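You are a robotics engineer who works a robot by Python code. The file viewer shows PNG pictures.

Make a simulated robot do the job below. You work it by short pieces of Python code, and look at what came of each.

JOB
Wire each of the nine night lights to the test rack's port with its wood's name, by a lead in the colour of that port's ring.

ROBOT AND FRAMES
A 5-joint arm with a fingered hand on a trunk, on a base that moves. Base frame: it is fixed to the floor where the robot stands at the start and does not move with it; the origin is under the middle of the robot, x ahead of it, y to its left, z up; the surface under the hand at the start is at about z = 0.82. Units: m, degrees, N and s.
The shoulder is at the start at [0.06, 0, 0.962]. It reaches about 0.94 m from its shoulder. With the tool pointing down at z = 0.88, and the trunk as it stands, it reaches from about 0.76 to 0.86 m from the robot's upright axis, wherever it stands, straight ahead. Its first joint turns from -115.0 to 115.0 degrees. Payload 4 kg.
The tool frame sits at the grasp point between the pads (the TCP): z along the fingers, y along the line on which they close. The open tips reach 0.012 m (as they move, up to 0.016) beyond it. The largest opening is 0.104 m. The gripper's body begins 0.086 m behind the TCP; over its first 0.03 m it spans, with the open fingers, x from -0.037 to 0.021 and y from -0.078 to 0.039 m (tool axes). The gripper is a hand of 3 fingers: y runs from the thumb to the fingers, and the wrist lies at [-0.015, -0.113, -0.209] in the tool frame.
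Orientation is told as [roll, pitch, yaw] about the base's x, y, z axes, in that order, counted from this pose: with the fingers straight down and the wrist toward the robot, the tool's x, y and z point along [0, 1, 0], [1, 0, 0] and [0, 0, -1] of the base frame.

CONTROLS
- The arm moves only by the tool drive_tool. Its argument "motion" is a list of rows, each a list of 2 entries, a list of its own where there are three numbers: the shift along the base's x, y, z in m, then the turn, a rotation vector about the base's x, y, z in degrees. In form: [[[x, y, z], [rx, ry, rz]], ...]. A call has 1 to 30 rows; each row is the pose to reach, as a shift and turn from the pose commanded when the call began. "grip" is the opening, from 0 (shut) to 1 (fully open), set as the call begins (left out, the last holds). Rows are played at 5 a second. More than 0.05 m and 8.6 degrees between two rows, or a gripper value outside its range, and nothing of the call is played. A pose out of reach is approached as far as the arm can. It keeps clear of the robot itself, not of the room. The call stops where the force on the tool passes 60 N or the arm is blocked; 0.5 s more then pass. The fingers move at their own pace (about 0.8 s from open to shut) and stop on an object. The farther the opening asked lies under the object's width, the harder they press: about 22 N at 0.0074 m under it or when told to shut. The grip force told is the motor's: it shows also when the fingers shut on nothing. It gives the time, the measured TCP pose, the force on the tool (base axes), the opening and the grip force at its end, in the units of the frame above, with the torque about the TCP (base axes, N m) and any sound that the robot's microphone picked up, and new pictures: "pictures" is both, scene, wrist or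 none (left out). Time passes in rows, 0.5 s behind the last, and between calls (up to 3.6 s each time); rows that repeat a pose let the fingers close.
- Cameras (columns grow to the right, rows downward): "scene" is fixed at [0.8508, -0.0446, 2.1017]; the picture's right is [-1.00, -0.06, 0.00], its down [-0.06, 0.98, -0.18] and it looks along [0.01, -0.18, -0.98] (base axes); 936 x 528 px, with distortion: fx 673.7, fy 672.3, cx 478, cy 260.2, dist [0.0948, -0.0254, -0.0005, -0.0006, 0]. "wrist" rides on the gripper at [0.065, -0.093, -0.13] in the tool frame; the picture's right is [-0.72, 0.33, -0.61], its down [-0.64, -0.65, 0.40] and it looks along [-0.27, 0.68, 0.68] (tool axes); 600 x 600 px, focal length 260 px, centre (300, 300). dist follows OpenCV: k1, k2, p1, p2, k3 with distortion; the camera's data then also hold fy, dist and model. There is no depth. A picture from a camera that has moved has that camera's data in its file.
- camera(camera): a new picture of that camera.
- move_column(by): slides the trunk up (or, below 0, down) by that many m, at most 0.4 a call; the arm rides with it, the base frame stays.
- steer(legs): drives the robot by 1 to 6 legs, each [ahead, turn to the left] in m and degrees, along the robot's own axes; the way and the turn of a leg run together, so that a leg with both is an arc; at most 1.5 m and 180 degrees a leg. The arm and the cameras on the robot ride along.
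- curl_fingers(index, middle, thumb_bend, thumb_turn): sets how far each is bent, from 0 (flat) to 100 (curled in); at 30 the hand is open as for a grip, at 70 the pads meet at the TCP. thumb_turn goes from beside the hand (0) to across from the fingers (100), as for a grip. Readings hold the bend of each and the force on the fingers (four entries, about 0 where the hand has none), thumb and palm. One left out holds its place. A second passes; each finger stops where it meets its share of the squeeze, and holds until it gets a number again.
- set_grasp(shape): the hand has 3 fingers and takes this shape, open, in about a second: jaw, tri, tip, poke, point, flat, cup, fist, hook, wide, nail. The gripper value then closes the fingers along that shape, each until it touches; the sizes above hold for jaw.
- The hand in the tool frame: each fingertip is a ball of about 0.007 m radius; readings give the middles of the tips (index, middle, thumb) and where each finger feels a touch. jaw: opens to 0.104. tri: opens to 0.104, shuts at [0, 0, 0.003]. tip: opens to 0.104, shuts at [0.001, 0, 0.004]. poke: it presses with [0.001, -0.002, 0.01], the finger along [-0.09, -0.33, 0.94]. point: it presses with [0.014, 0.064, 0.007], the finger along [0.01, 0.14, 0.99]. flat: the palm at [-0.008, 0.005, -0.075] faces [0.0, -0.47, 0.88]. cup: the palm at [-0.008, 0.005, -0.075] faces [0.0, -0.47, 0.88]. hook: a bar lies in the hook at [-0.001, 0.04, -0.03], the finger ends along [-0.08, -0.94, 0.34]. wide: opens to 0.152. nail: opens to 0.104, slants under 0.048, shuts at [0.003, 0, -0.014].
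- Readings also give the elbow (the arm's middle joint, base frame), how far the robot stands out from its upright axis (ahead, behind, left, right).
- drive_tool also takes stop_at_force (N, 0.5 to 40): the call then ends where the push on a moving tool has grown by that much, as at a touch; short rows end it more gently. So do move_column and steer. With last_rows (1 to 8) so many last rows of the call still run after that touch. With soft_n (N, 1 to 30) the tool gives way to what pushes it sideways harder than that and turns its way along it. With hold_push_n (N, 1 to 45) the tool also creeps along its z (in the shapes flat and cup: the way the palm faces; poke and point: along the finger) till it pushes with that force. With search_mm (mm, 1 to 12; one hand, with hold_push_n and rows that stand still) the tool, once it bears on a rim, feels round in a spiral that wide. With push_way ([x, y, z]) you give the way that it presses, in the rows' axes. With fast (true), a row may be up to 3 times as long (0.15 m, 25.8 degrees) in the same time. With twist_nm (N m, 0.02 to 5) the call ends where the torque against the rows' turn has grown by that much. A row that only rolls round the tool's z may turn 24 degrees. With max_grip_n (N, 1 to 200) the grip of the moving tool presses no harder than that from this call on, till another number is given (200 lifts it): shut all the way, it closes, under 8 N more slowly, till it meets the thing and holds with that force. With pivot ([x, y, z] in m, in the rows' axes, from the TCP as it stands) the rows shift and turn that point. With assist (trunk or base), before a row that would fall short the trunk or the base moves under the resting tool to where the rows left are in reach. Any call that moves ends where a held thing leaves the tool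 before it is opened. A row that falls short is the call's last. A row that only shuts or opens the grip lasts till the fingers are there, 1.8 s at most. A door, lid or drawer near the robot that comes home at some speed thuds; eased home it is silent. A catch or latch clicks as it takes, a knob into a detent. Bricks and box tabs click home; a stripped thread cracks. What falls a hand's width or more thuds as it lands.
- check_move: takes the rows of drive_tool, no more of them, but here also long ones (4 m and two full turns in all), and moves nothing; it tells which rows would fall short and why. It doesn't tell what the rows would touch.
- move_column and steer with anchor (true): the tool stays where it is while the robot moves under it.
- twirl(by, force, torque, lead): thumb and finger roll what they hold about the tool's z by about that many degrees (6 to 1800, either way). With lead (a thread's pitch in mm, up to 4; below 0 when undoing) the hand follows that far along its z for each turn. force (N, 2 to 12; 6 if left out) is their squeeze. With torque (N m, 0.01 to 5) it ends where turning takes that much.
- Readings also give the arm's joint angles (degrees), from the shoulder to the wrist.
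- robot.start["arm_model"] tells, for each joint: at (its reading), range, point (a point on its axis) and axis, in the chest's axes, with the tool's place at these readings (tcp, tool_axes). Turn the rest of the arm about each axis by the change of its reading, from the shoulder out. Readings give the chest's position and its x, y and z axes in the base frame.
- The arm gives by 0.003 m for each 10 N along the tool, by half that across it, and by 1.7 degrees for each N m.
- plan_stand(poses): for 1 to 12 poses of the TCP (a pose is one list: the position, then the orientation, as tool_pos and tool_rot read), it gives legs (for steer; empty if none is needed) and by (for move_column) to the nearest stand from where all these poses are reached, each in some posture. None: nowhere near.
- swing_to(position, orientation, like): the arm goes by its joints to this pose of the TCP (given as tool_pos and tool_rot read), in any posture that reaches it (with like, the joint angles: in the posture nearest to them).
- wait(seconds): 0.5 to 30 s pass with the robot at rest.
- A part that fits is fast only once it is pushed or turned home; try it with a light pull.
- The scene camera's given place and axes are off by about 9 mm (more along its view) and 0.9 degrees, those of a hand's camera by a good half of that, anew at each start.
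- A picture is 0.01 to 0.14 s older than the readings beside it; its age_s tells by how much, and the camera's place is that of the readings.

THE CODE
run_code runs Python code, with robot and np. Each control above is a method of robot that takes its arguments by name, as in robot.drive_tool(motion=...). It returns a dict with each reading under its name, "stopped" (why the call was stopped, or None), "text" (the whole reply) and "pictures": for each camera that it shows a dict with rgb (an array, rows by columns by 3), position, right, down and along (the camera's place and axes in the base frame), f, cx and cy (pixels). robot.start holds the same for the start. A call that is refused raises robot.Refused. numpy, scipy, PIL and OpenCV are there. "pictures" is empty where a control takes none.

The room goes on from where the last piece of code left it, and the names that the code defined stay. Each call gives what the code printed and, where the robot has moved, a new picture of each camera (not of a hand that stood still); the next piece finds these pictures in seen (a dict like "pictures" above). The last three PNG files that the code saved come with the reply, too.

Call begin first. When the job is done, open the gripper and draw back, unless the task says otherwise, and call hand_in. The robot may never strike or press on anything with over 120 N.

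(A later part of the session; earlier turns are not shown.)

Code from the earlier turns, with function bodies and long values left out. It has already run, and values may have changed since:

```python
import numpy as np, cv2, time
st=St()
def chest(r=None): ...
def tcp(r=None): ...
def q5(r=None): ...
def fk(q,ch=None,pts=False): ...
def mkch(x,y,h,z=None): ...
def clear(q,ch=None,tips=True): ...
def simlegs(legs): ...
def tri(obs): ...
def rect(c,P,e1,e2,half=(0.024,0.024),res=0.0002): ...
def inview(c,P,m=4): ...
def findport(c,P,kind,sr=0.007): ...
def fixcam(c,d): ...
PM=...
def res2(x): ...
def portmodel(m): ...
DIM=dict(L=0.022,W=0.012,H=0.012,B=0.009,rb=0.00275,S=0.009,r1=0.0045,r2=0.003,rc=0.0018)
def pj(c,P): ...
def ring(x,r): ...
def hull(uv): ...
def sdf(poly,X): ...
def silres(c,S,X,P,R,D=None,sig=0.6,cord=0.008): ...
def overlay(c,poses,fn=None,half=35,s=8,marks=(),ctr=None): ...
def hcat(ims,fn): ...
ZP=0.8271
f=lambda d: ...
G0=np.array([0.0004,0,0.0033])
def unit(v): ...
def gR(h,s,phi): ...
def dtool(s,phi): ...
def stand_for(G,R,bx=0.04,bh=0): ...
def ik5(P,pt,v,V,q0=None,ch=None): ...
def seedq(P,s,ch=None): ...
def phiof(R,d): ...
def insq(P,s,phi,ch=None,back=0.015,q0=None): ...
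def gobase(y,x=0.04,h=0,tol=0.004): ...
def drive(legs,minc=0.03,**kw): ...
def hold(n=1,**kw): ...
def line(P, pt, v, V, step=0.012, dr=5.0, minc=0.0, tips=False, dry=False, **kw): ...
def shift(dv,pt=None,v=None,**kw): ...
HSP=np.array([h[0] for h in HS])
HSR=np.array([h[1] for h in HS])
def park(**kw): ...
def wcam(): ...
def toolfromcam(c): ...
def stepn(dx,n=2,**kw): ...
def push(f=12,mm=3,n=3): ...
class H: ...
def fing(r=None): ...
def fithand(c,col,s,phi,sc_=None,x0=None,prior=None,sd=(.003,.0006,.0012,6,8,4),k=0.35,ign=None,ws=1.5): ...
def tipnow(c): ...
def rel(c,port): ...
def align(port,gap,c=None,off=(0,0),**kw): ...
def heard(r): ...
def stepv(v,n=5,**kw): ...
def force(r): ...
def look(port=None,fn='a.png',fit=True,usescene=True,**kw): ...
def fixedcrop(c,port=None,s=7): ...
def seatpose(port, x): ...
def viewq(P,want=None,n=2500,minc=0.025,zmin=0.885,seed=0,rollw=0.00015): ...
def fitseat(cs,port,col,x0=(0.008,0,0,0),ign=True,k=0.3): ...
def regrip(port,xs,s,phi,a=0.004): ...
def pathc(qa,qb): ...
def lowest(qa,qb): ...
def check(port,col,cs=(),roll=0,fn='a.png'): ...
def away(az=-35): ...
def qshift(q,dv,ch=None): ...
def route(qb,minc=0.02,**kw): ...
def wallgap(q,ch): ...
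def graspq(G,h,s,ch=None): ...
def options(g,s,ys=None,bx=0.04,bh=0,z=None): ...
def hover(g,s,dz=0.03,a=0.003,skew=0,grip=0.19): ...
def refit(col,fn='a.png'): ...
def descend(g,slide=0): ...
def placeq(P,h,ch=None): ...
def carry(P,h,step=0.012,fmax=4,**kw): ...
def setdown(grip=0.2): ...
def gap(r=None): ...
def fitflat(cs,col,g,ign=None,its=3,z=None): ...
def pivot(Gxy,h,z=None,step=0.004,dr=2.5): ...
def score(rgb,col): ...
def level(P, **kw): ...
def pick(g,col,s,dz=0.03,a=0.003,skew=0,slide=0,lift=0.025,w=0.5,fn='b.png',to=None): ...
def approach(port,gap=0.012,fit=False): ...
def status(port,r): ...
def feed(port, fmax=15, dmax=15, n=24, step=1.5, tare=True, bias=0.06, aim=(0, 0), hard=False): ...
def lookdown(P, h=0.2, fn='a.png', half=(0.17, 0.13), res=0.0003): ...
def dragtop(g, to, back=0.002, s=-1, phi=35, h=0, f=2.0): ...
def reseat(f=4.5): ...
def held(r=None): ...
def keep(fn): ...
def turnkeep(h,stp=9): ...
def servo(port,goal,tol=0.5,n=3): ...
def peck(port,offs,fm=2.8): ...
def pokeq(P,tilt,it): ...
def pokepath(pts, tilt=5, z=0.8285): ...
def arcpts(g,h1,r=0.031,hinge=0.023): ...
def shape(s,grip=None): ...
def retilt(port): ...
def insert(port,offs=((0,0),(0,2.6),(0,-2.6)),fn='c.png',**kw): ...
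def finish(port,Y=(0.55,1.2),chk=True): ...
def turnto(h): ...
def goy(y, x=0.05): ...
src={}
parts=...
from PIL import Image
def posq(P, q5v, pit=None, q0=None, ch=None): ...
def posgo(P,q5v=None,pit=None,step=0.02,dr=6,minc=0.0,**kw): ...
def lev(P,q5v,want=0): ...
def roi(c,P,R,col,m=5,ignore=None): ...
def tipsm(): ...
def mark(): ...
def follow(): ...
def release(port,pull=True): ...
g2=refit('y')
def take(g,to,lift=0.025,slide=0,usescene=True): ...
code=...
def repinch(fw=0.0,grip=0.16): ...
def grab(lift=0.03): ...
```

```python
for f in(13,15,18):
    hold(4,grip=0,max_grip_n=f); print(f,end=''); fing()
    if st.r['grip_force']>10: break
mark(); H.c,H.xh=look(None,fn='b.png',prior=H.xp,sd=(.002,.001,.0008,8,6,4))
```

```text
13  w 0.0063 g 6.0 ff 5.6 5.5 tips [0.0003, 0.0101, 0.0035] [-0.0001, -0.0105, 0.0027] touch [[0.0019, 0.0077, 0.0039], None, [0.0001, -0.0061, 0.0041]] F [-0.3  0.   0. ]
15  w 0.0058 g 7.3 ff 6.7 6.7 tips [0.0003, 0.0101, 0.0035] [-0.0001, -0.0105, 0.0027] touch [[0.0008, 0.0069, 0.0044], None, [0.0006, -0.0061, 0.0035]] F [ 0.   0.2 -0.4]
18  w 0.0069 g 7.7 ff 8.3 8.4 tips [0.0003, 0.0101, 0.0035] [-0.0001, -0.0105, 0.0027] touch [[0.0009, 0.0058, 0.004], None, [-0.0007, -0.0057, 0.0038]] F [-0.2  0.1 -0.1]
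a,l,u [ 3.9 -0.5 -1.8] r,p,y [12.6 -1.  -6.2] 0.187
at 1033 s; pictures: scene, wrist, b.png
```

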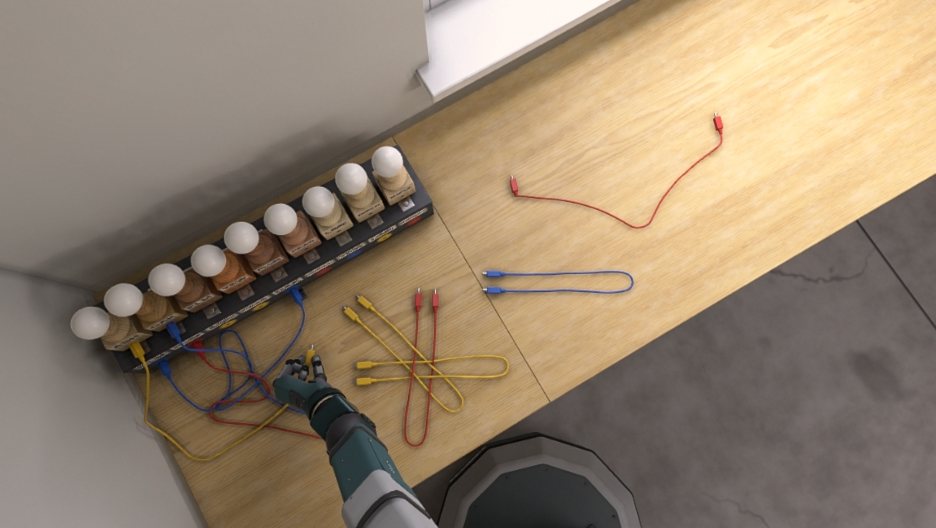

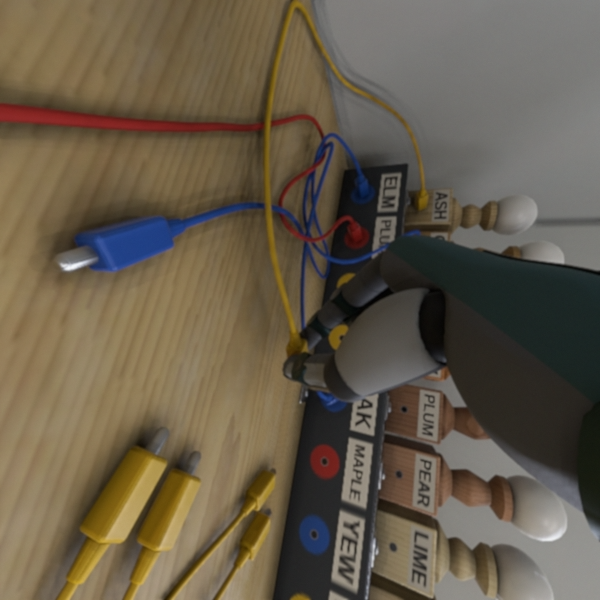

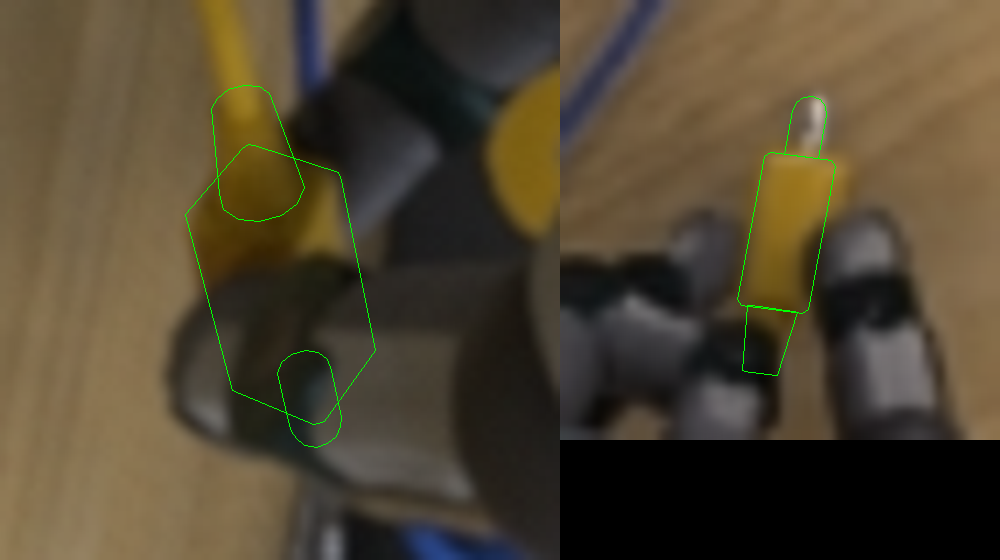

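```python
code=src['peck'][1].replace(',grip=0,max_grip_n=12',',grip=0,max_grip_n=H.cap')+'''
def firm(target=9.5):
    for f in(12,16,20,23):
        r=hold(3,grip=0,max_grip_n=f); H.cap=f
        if min(r['finger forces'][0],r['finger forces'][4])>target-1: break
def grab(lift=0.03):
    hold(4,grip=0,max_grip_n=12); H.cap=12; shift([0,0,0.003],step=0.003); firm(); shift([0,0,0.005],step=0.005)
    r=shift([0,0,lift-0.008],step=0.008); fing(); return held()
'''
exec(code); open('/workdir/lib34.py','a').write(code)
hold(3,grip=0,max_grip_n=21); H.cap=21; fing()
H.x=H.xh.copy(); H.x[3]=6; H.x[5]=-7; follow()
carry([0.75,0.92,0.87],-15); carry([0.785,0.95,0.862],-3); approach('P2',0.014); hold(2); follow()
c,_=look('P2',fit=False)
```

```text
w 0.0062 g 9.3 ff 8.8 8.9 tips [0.0003, 0.0101, 0.0035] [-0.0001, -0.0105, 0.0027] touch [[0.0011, 0.0069, 0.0043], None, [-0.0005, -0.0061, 0.0048]] F [ 0.  -0.2  0.1]
follow a,l,u [ 3.9 -0.5 -1.8] r,p,y [ 6. -1. -7.]
carried F [ 0.2 -0.2  0.2] w 0.0048 
carried F [-0.7  0.1  0.4] w 0.0056 
at port q [-11.3  61.1  63.8  28.2 -94.2] roll 34
  w 0.0046 g 9.4 ff 9.4 9.2 tips [0.0009, 0.0108, 0.0046] [-0.0001, -0.0105, 0.0027] touch [[0.0013, 0.0062, 0.0036], None, [-0.0002, -0.0061, 0.0033]] F [ 0.1  0.2 -0.8]
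follow a,l,u [ 4.  -0.1 -2.4] r,p,y [ 6. -1. -7.]
tip [-13.6  -0.1   0.5] yaw,pitch [ 0.  -0.2] ['L2', 'P3']
at 1039 s; pictures: scene, wrist, a.png
```

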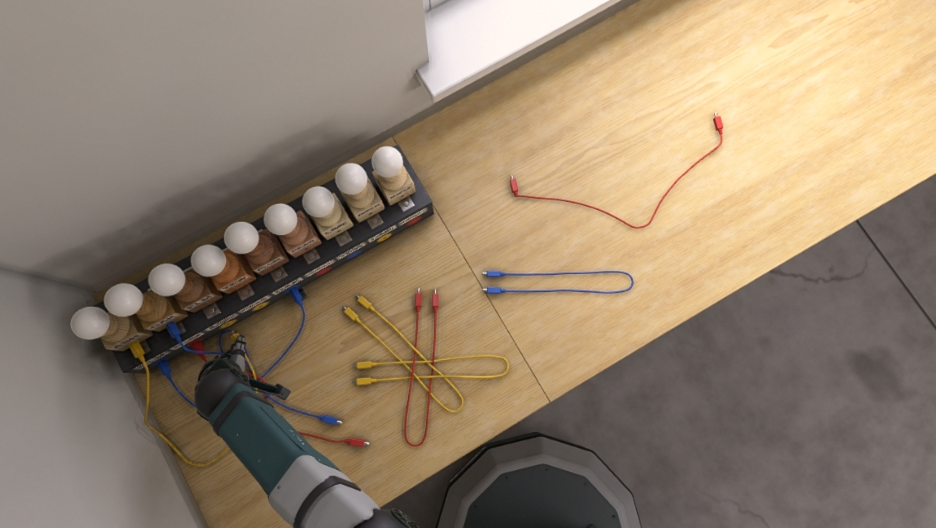

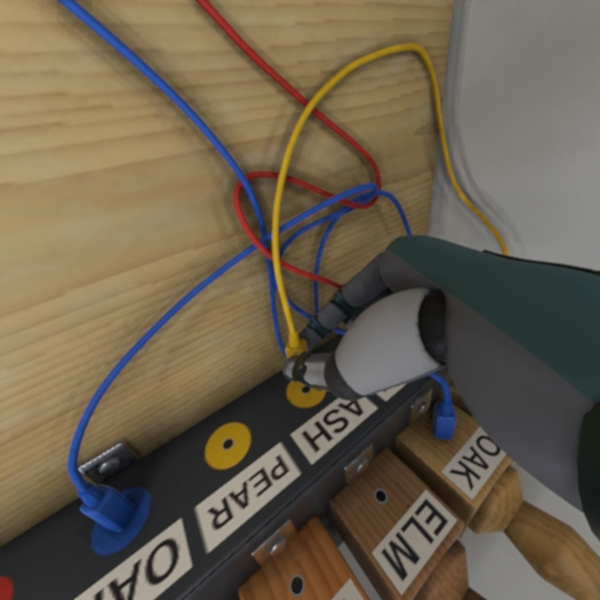

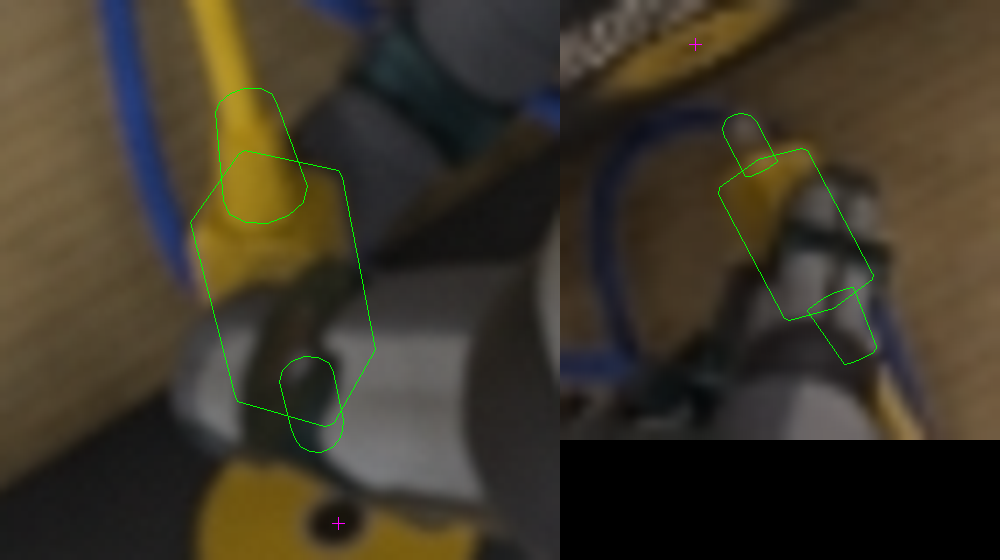

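```python
code='''
DONE=['P1','P4','L1','P0','L0']
def plugclear(q,ch=None):
    p,R=fk(q,ch); P=p+HSP@R.T; best=(9,)
    for k in DONE:
        C=PM[k]-np.outer(np.linspace(0.005,0.032,6),NRM); d=np.linalg.norm(P[:,None]-C[None],axis=2)-HSR[:,None]-0.007
        best=min(best,(round(float(d.min()),4),k,int(d.min(1).argmin())))
    return best
def seatq(port,depth=0.011):
    tp,dv=tipof(H.x,H.s,H.phi); q,e=ik5(PM[port]+depth*NRM,tp,dv,NRM,q5(),chest()); print('seat q',q.round(0),e<1e-4,clear(q,chest(),False),plugclear(q)); return q
'''
exec(code); open('/workdir/lib34.py','a').write(code)
q=seatq('P2')
if plugclear(q)[0]>0.0: ok=insert('P2',offs=((0,0),(0,-2.6),(0,2.6)))
```

```text
seat q [-11.  66.  54.  33. -95.] True (0.0145, 'rack2', 14) (0.0132, 'P1', 9)
(0, 0) 0.1(0.1,-0.1) F-0.6(0.2,0.3) | 0.3(-0.5,0.3) F-1.2(0.3,0.1) | 2.0(-0.4,0.4) F-2.4(0.1,0.6) | 2.8(-0.7,0.4) F-3.6(-0.4,2.2)
(0, -2.6) 1.2(-0.0,-3.1) F-1.3(-0.0,0.4) | 0.6(0.6,-3.1) F-2.1(0.3,0.1) | 2.0(-0.1,-2.8) F-2.0(0.1,-0.4) | 4.3(-0.4,-2.4) F-1.3(-0.0,-0.2)
retilt a,l,u [ 4.  -0.3 -2. ] r,p,y [ 6.  -6.3 -9.1]
5.2(0.7,0.7) F-2.7(-1.1,-0.4)
  w 0.0 g 9.8 ff 0.0 0.0 tips [0.0051, -0.0167, -0.0036] [-0.0092, 0.0049, -0.0003] touch None F [-2.9 -1.1 -0.6]
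no snap
at 1061 s; pictures: scene, wrist, c.png
```

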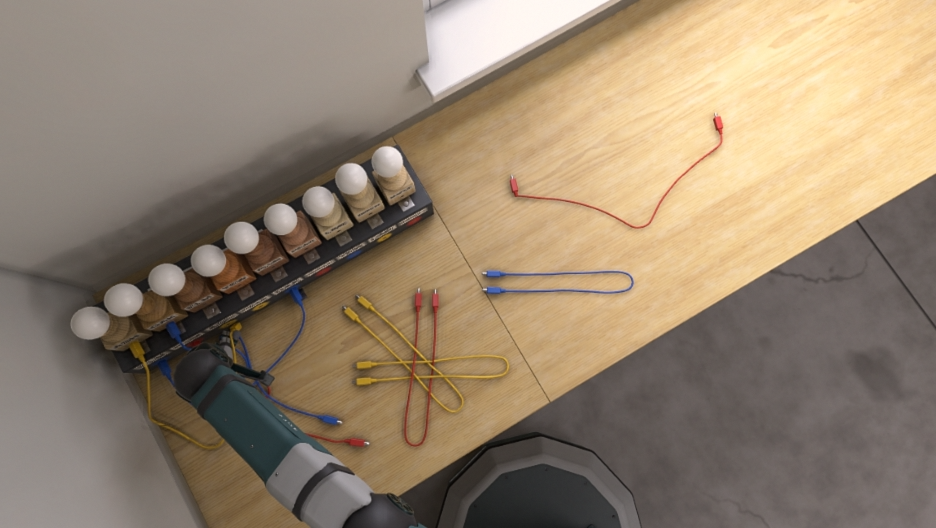

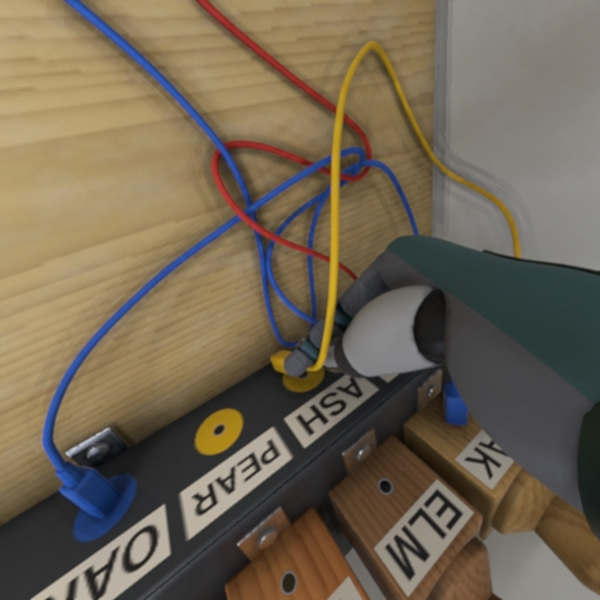

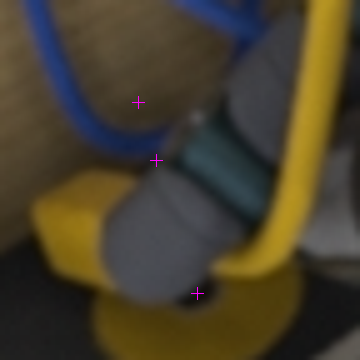

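```python
s_=scene(); c=wcam()
a=Image.fromarray(s_['rgb'][300:380,190:270]).resize((720,720),Image.BICUBIC)
b=Image.fromarray(c['rgb'][290:410,250:370]).resize((720,720),Image.BICUBIC)
hcat([a,b],'a.png'); p,R=tcp(); print(p, p+np.array(st.r['fingertips'])@R.T, st.r['finger forces'], PM['P2'], c['position'])
```

```text
[0.8071 0.9883 0.8575] [[0.8033 0.9743 0.8678]
 [0.7823 1.0163 0.9035]
 [0.814  0.9961 0.8583]] [0.0, 0.0, 0.0, 0.1, 0.0, 0.0] [0.8296 0.9848 0.8527] [0.6942 0.9388 0.9821]
at 1061 s; pictures: a.png
```

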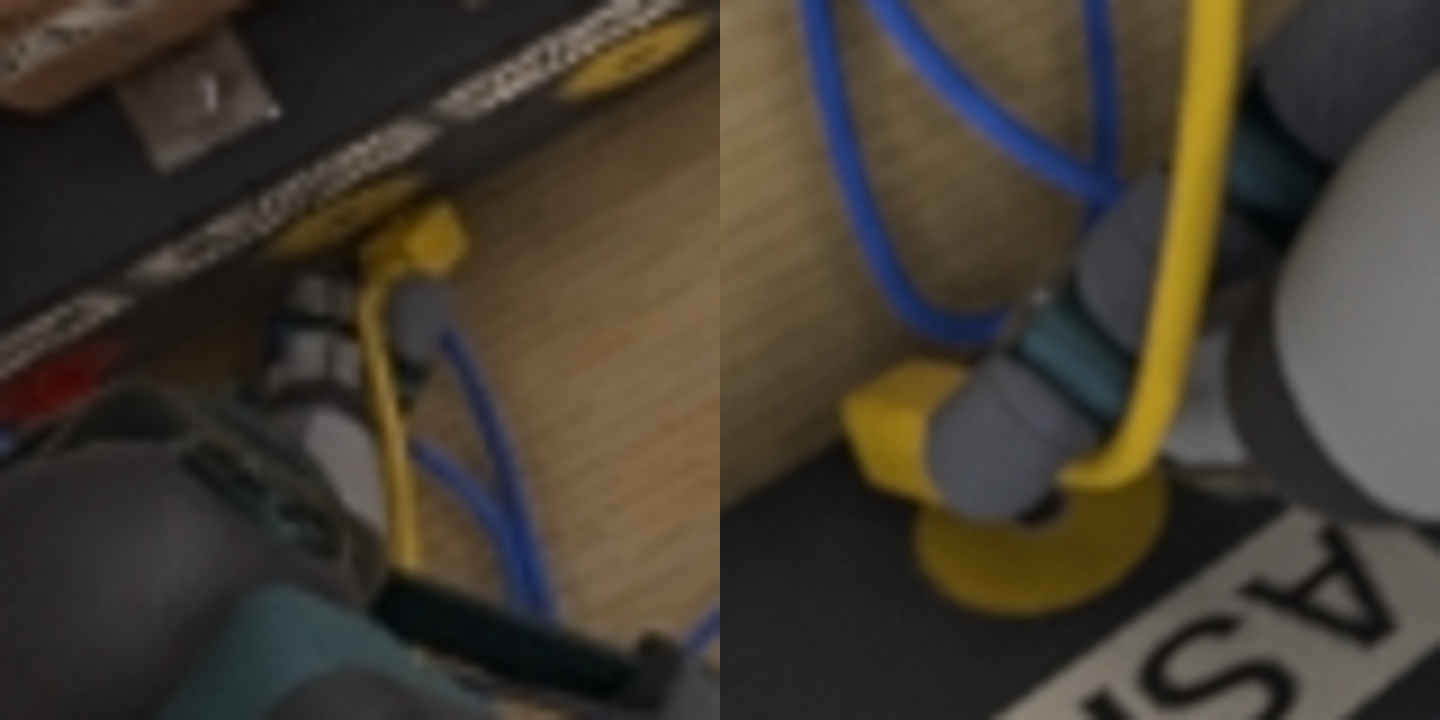

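```python
print(plugclear(q5()),clear(q5())); r=hold(5); print(force(r),H.F0)
r=stepv([-6,0,0],4); print(force(r))
shift([-0.03,-0.02,0.004],step=0.005); r=hold(3); print(force(r))
s_=scene(); c=wcam()
a=Image.fromarray(s_['rgb'][300:400,190:290]).resize((720,720),Image.BICUBIC)
b=Image.fromarray(c['rgb'][270:430,230:390]).resize((720,720),Image.BICUBIC)
hcat([a,b],'a.png')
```

```text
(0.0156, 'P1', 9) (0.0074, 'rack2', 33)
[-0.0606 -0.0559  0.42  ] [-0.2435 -0.0794 -0.25  ]
[-0.1102 -0.0951 -0.12  ]
[-0.0452  0.1134  0.08  ]
at 1066 s; pictures: scene, wrist, a.png
```

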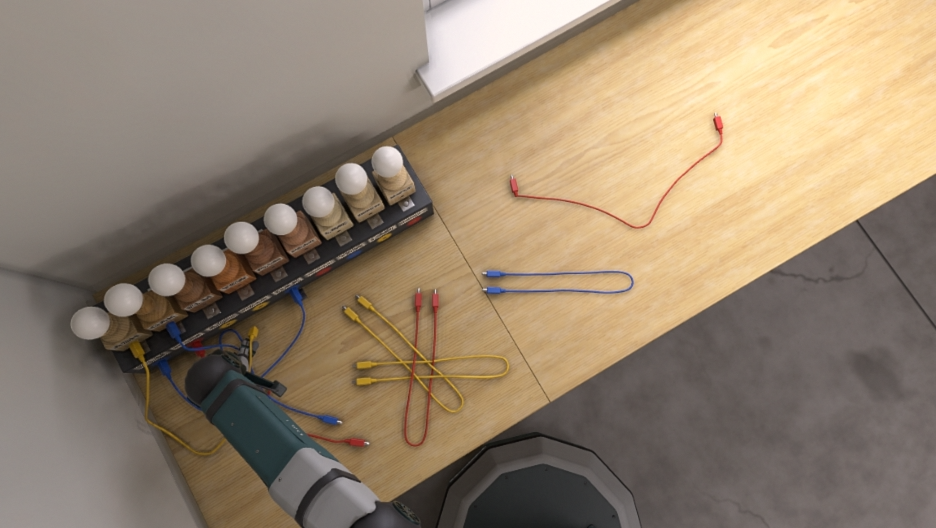

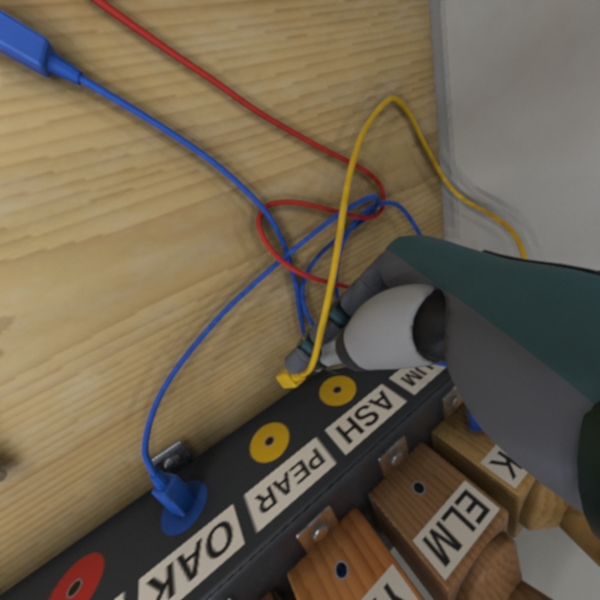

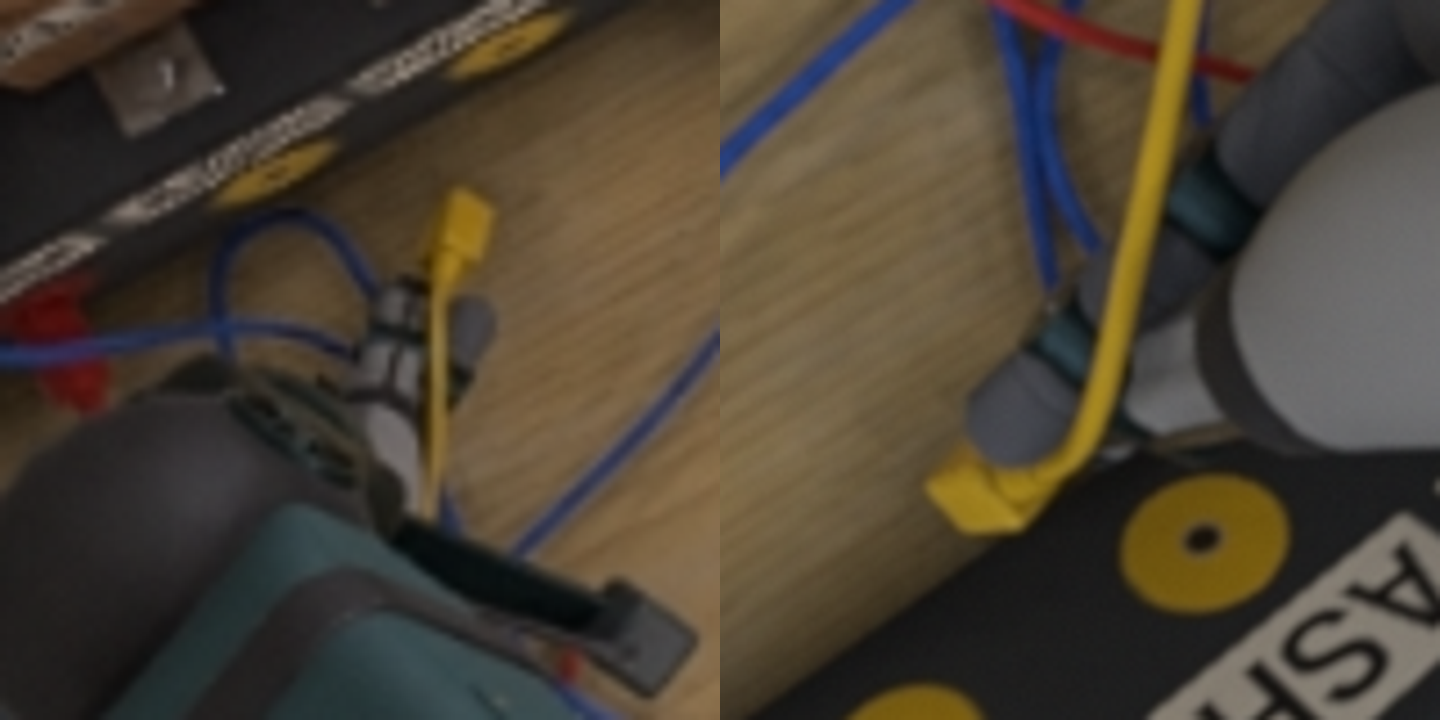

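```python
shift([-0.005,-0.005,0.018],step=0.005)
p,R=tcp(); shift(np.array([0.675,0.905,p[2]])-p,step=0.006); hold(2)
s_=scene(); top(s_,'a.png',Y=(0.75,1.1),X=(0.55,0.86),res=0.0004,z=0.85)
```

```text
Traceback (most recent call last):
  File "code141", line 2, in <module>
    p,R=tcp(); shift(np.array([0.675,0.905,p[2]])-p,step=0.006); hold(2)
               ~~~~~^^^^^^^^^^^^^^^^^^^^^^^^^^^^^^^^^^^^^^^^^^^
Exception: line: no reach at 0.63, e 0.0005
at 1067 s; pictures: scene, wrist
```

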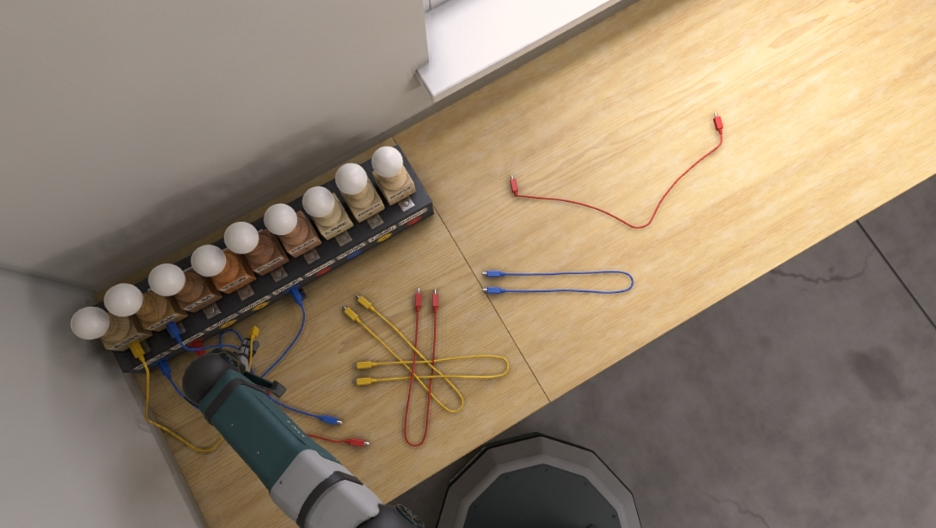

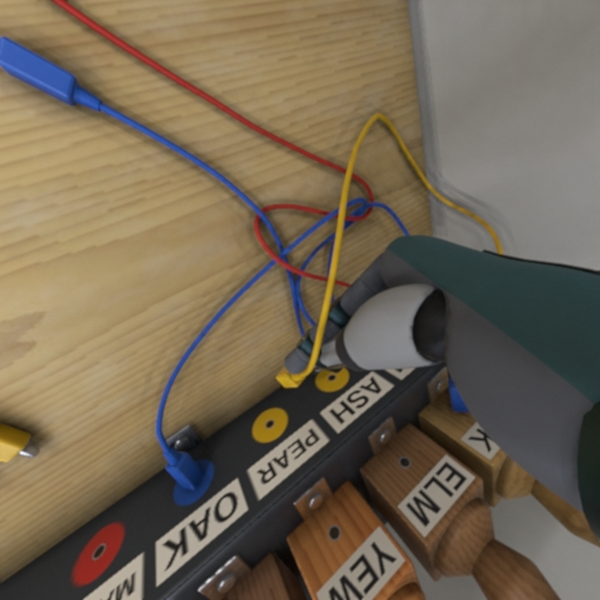

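```python
posgo([0.675,0.905,0.878],step=0.006); hold(2)
s_=scene(); top(s_,'a.png',Y=(0.75,1.1),X=(0.55,0.86),res=0.0004,z=0.85)
```

```text
at [0.677 0.906 0.879] heading -6 pitch -5 roll 35 F [-0.3 -0.1 -0.8] False
at 1072 s; pictures: scene, wrist, a.png
```

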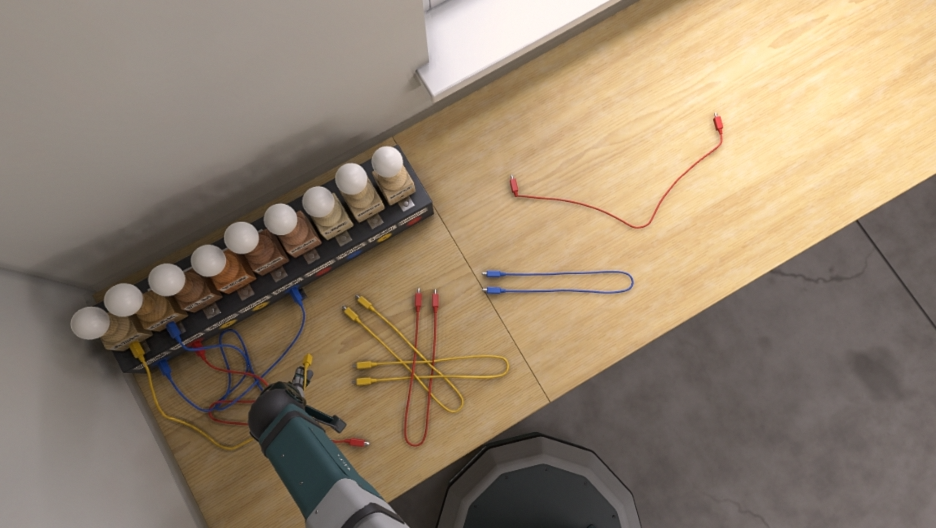

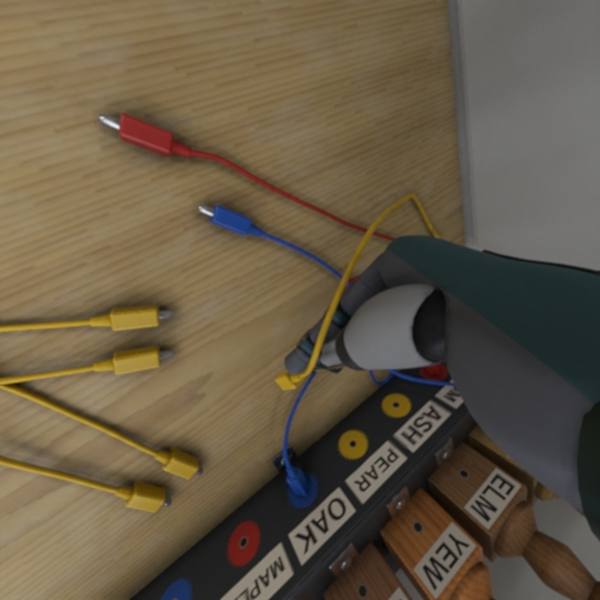

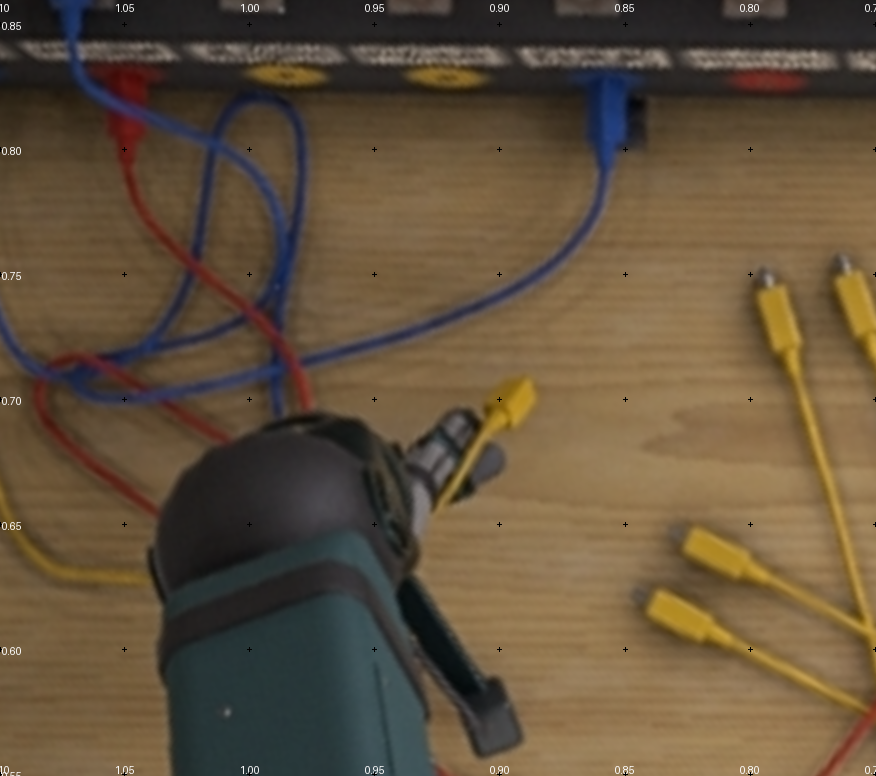

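```python
posgo([0.677,0.906,0.858],step=0.005); posgo([0.668,0.912,0.845],step=0.004,minc=0.002); print(clear(q5()))
hold(5,grip=0.22,max_grip_n=12); fing()
s_=scene(); top(s_,'a.png',Y=(0.75,1.1),X=(0.55,0.86),res=0.0004)
```

```text
at [0.678 0.907 0.859] heading -6 pitch -5 roll 35 F [-0.7 -0.5  0.2] False
at [0.668 0.913 0.846] heading -5 pitch -5 roll 35 F [-1.   0.5  0.5] False
(0.017, 'bench', 10)
  w 0.0221 g 0.1 ff 0.0 0.0 tips [0.0004, 0.0178, 0.0041] [-0.0001, -0.0189, 0.0029] touch None F [ 0.  -0.  -0.1]
at 1077 s; pictures: scene, wrist, a.png
```

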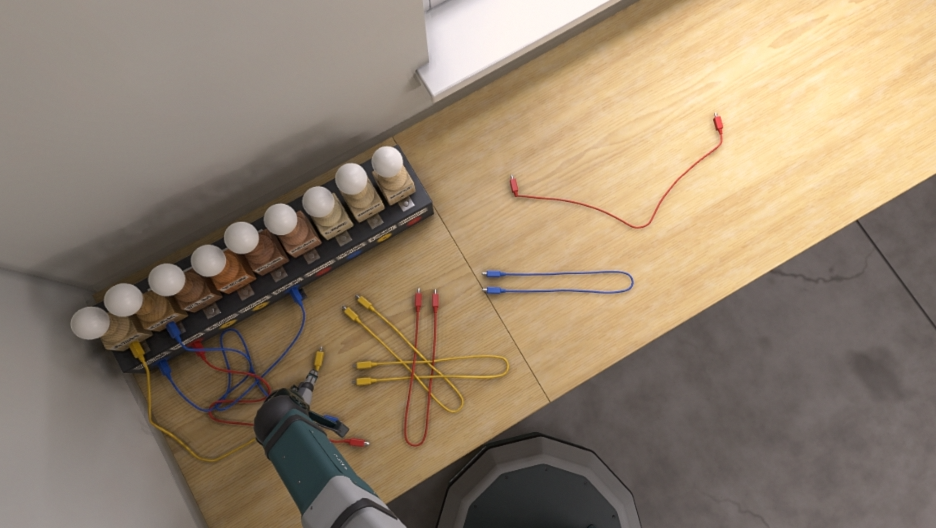

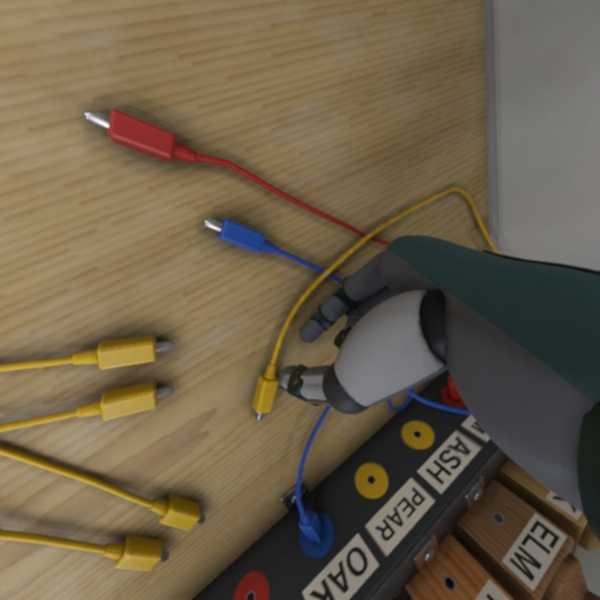

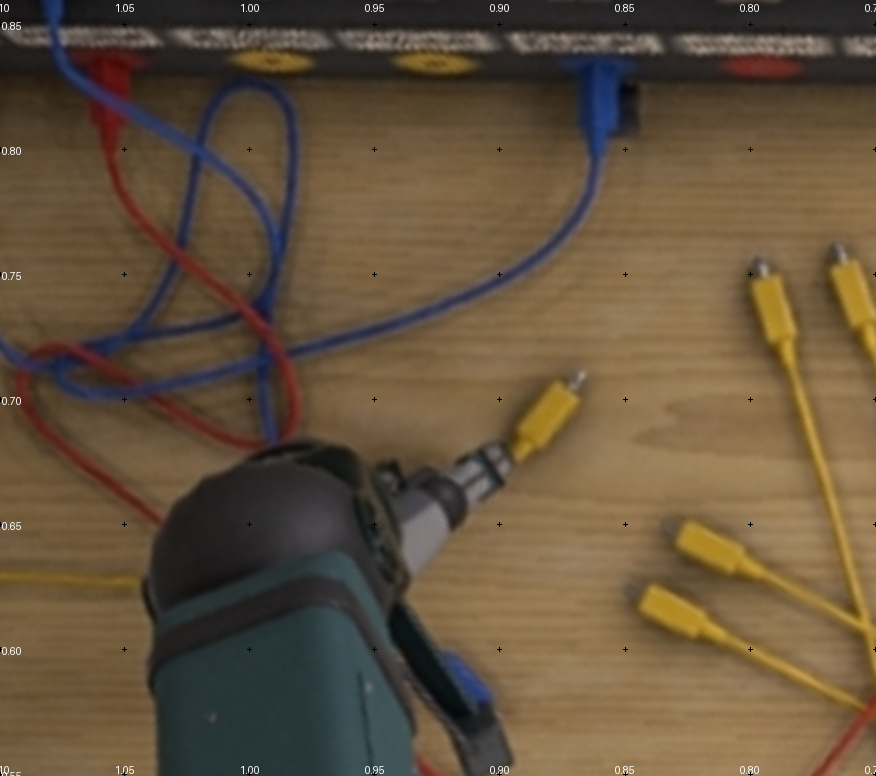

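```python
code='''
def tailuv(c):
    # where the sleeve and rear of the held plug are in the wrist picture
    ct=dict(CT,rgb=c['rgb']); P,R=inhand(H.x0,H.s,H.phi); pp=parts(cord=0.003); hl=hull(pj(ct,P+(pp[1] if H.s<0 else pp[0])@R.T))
    uv=pj(ct,P+(pp[1] if H.s<0 else pp[0])@R.T); x0,y0=(uv.min(0)-8).astype(int); x1,y1=(uv.max(0)+8).astype(int)
    yy,xx=np.mgrid[y0:y1,x0:x1]; X=np.c_[xx.ravel(),yy.ravel()]; X=X[sdf(hl,X)<6]; S=score(c['rgb'][X[:,1],X[:,0]],H.col)
    return (X*S[:,None]).sum(0)/max(S.sum(),1e-6)
def peck(port,offs,fm=2.6):
    H.x0=H.x.copy(); t0=tailuv(wcam()); offs=[np.array(o,float) for o in offs]; n=0
    while offs and n<6:
        o=offs.pop(0); n+=1
        F,e,c,_=status(port,hold(2))
        if e[0]>-1.5: stepv([-2-e[0]+min(F[0],0)*0.45,0,0],2)
        servo(port,[-1.8,*o]); log=[]; e=rel(wcam(),port)[0]; fol=0
        for k in range(12):
            if k and F[0]<-fm:
                u=F[1:]/np.hypot(*F[1:]); o=o+0.7*u; fol+=1; r=stepv([0.4,*(0.9*u)],4)
            else: r=stepv([1.1,*np.clip(-0.6*(e[1:]-o),-0.6,0.6)],4)
            F,e,c,t=status(port,r); dt=tailuv(c)-t0; log.append(t+' t%.1f,%.1f'%tuple(dt))
            if np.hypot(*dt)>2.5 or not held(): print(' | '.join(log[-5:])); print('plug turned in the pinch'); return None
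            if e[0]>4 or (e[0]+0.5*F[0]>1.8 and F[0]<-fm): break
            if F[0]<-fm and (np.hypot(*F[1:])<0.9 or fol>=3 or F[0]<-5): break
        print(o.round(1),' | '.join(log[-5:]))
        if e[0]+0.5*F[0]>1.4: return o
        if len(offs)>1 and np.hypot(*F[1:])>0.5: offs.sort(key=lambda a:-(unit(np.r_[a-o,1e-6])[:2]@F[1:])+0.15*np.linalg.norm(a-o))
    return None
'''
exec(code); open('/workdir/lib34.py','a').write(code)
posgo([0.66,0.92,0.90],step=0.012); away(); L=survey('a.png',Y=(0.7,1.2))
```

```text
at [0.66 0.92 0.9 ] heading -4 pitch -5 roll 35 F [-0.5  0.2 -0.4] False
0 r 0.5275 0.8946 -128 0.94 | 1 r 0.8062 1.0560 11 0.7 | 2 y 0.6395 0.8152 64 0.91 | 3 y 0.6930 0.8823 -41 0.9 | 4 y 0.7400 0.7592 21 0.9 | 5 y 0.7344 0.7913 18 0.89 | 6 y 0.6144 0.8306 63 0.88 | 7 b 0.5872 0.9164 -136 0.91 |
at 1083 s; pictures: scene, wrist, a.png
```

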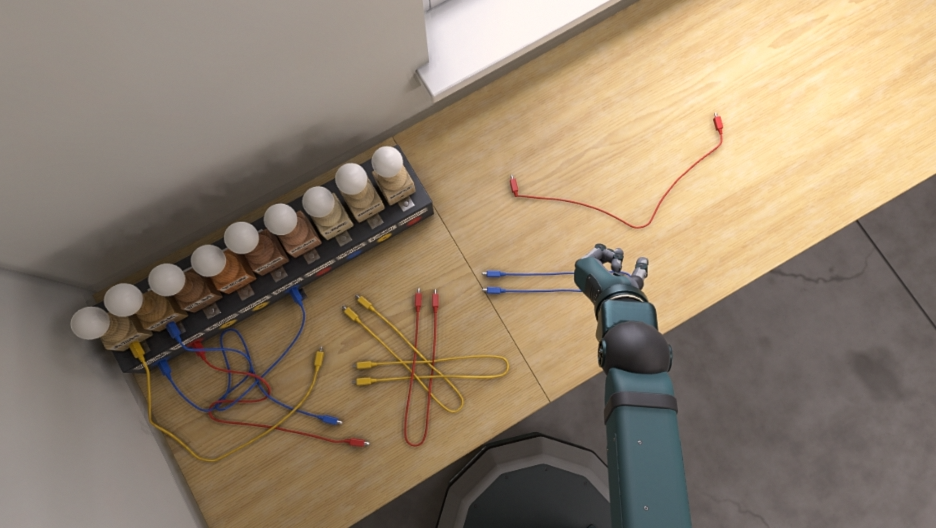

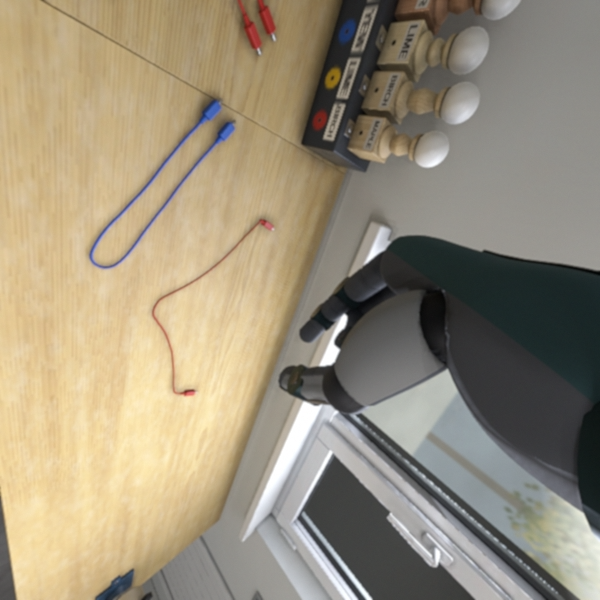

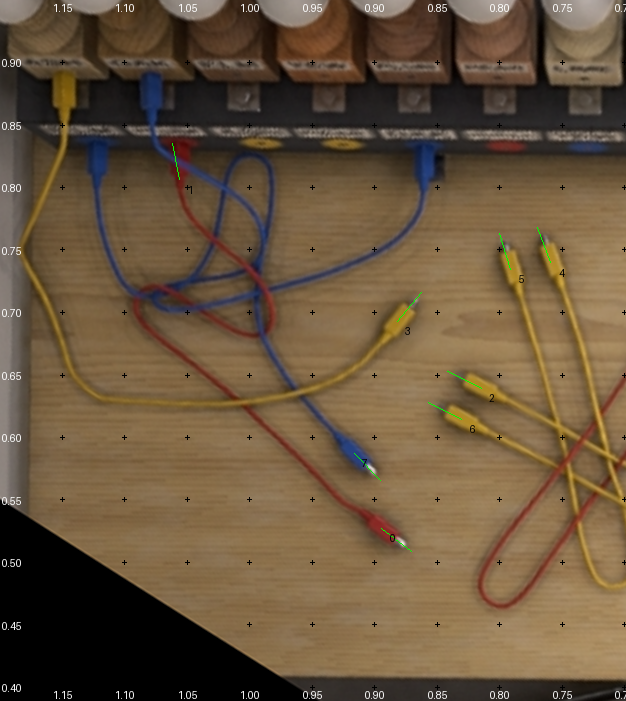

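```python
g,e=fitflat(scene(),'y',L[3][1]); print(g); options(g,-1)
for phi in(24,28,32):
    q,e=insq(PM['P2'],-1,phi,back=0.014); print(phi,q.round(0),e<1e-4,clear(q,chest(),False),plugclear(q),round(np.degrees(np.arcsin(-fk(q)[1][2,1]))))
hover(g,-1,a=0.002); g2=refit('y')
```

```text
[  0.693    0.8822 -40.9132]
None (array([ -4.,  46., 108., -20., -44.]), np.float64(29.9), (0.0131, 'bench', 10))
24 [-10.  76.  33.  50. -81.] True (0.0033, 'rack2', 12) (0.0077, 'P1', 9) 31
28 [-10.  71.  44.  42. -83.] True (0.0058, 'rack2', 12) (0.0082, 'P1', 9) 31
32 [-10.  67.  51.  34. -85.] True (0.0083, 'rack2', 12) (0.0089, 'P1', 9) 30
hover [ -4.  41. 110. -17. -43.] phi 29.7
refit [  0.6937   0.8812 -40.5123] d [ 0.7 -1.   0.4] 0.117 5
at 1089 s; pictures: scene, wrist, a.png
```

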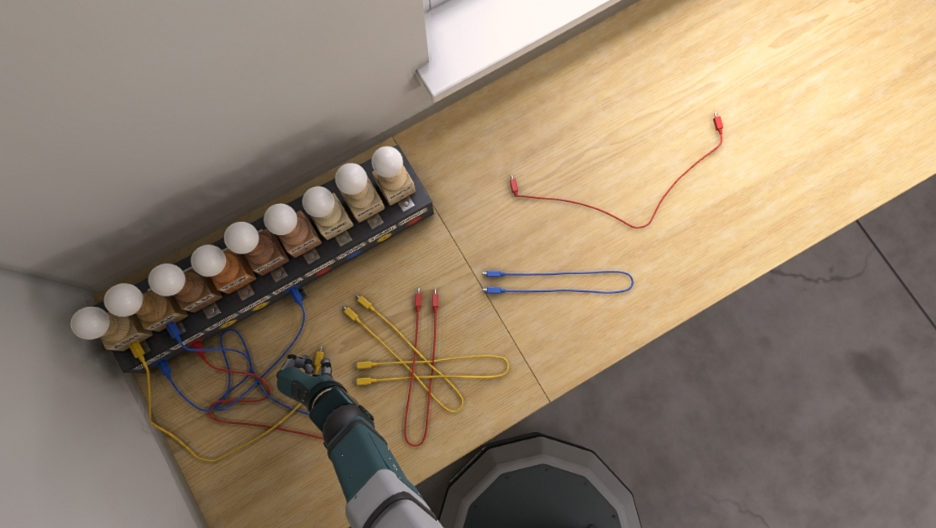

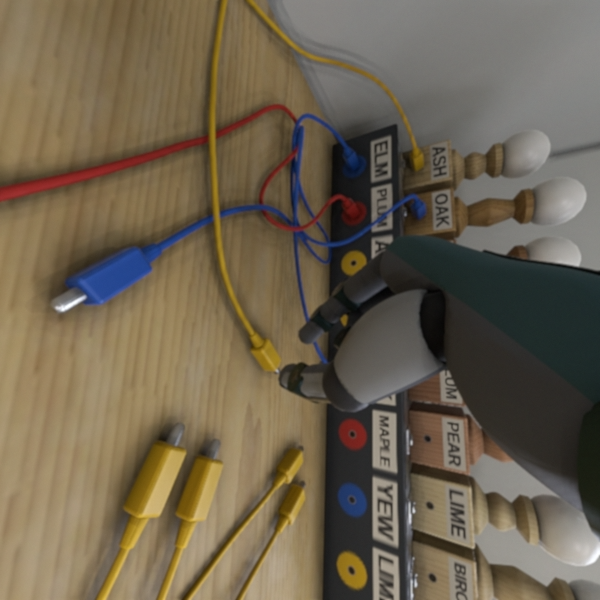

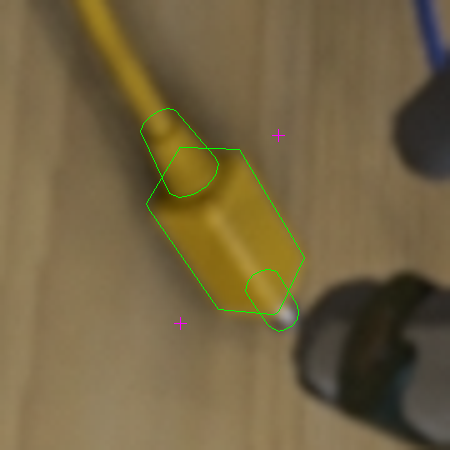

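```python
take(0.4*H.g+0.6*g2,None); print(showx(H.xp))
```

```text
down k 2 err along,left,up [ 0.  -0.5  1.2] [0.0, 0.0, 0.0, 0.0, 1.6, 0.1]
  w 0.0043 g 8.7 ff 9.7 9.7 tips [0.001, 0.0107, 0.0044] [0.0009, -0.0109, 0.0032] touch [[0.0015, 0.0062, 0.0041], None, [0.0012, -0.0054, 0.0031]] F [-0.5 -0.7 -0.5]
a,l,u [ 5.   1.2 -3.8] r,p,y [12.  -7.1 -9.4] 0.14
a,l,u [ 2.   0.  -2.9] r,p,y [0. 0. 0.]
at 1098 s; pictures: scene, wrist, b.png
```

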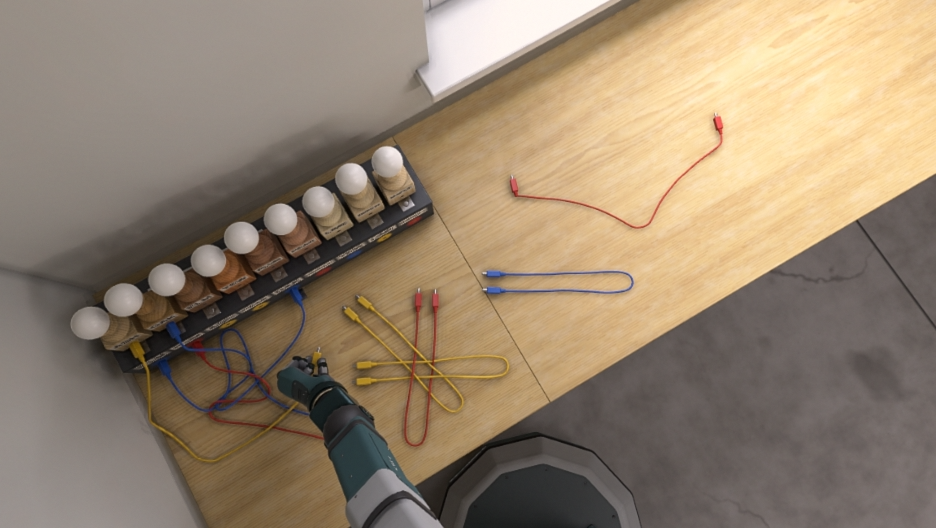

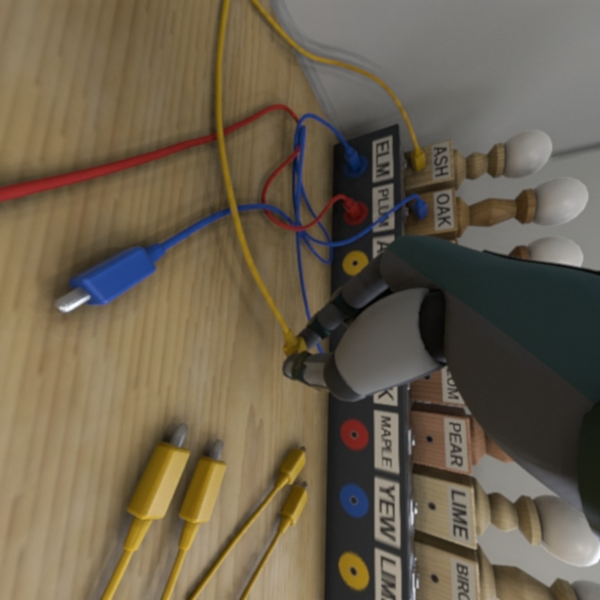

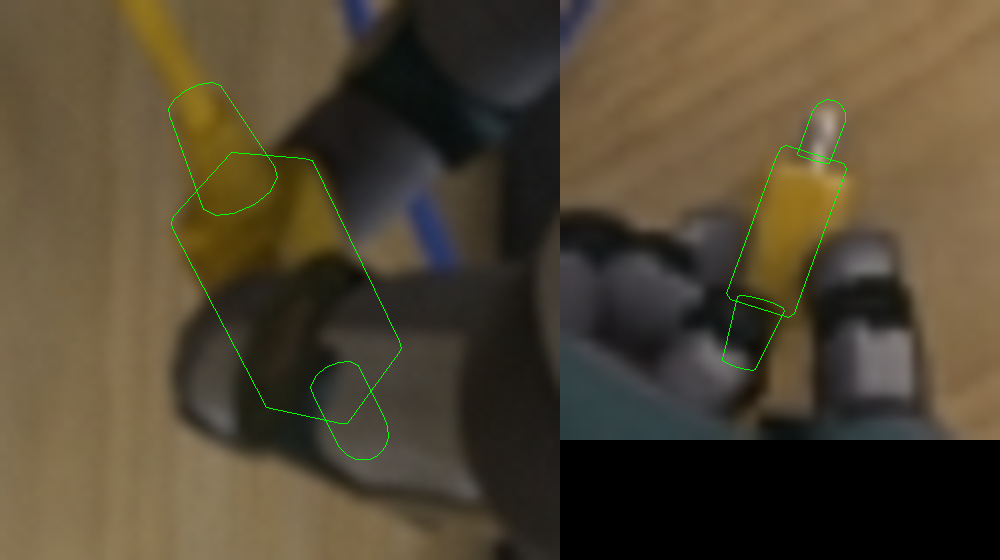

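```python
c=wcam(); s_=scene(); p_,R_=toolfromcam(c); P1_,R1_=inhand(H.xp,H.s,H.phi); Pw,Rw=p_+R_@P1_,R_@R1_
def vmap(cc):
    f=cc['rgb'].astype(float); v=(f[...,1]-f[...,2])/(f.sum(2)+20); g_=(np.clip(v/0.3,0,1)*255).astype(np.uint8); return dict(cc,rgb=np.dstack([g_]*3))
hcat([overlay(c,[(Pw,Rw)],half=35,s=6),overlay(vmap(c),[(Pw,Rw)],half=35,s=6),overlay(s_,[(Pw,Rw)],half=19,s=11),overlay(vmap(s_),[(Pw,Rw)],half=19,s=11)],'a.png')
print(DIM, (p_-tcp()[0])*1000)
```

```text
{'L': 0.025, 'W': 0.0113, 'H': 0.0113, 'B': 0.01, 'rb': 0.00275, 'S': 0.0105, 'r1': 0.004, 'r2': 0.0028, 'rc': 0.0018} [ 0.1158 -0.5363  1.5123]
at 1098 s; pictures: a.png
```

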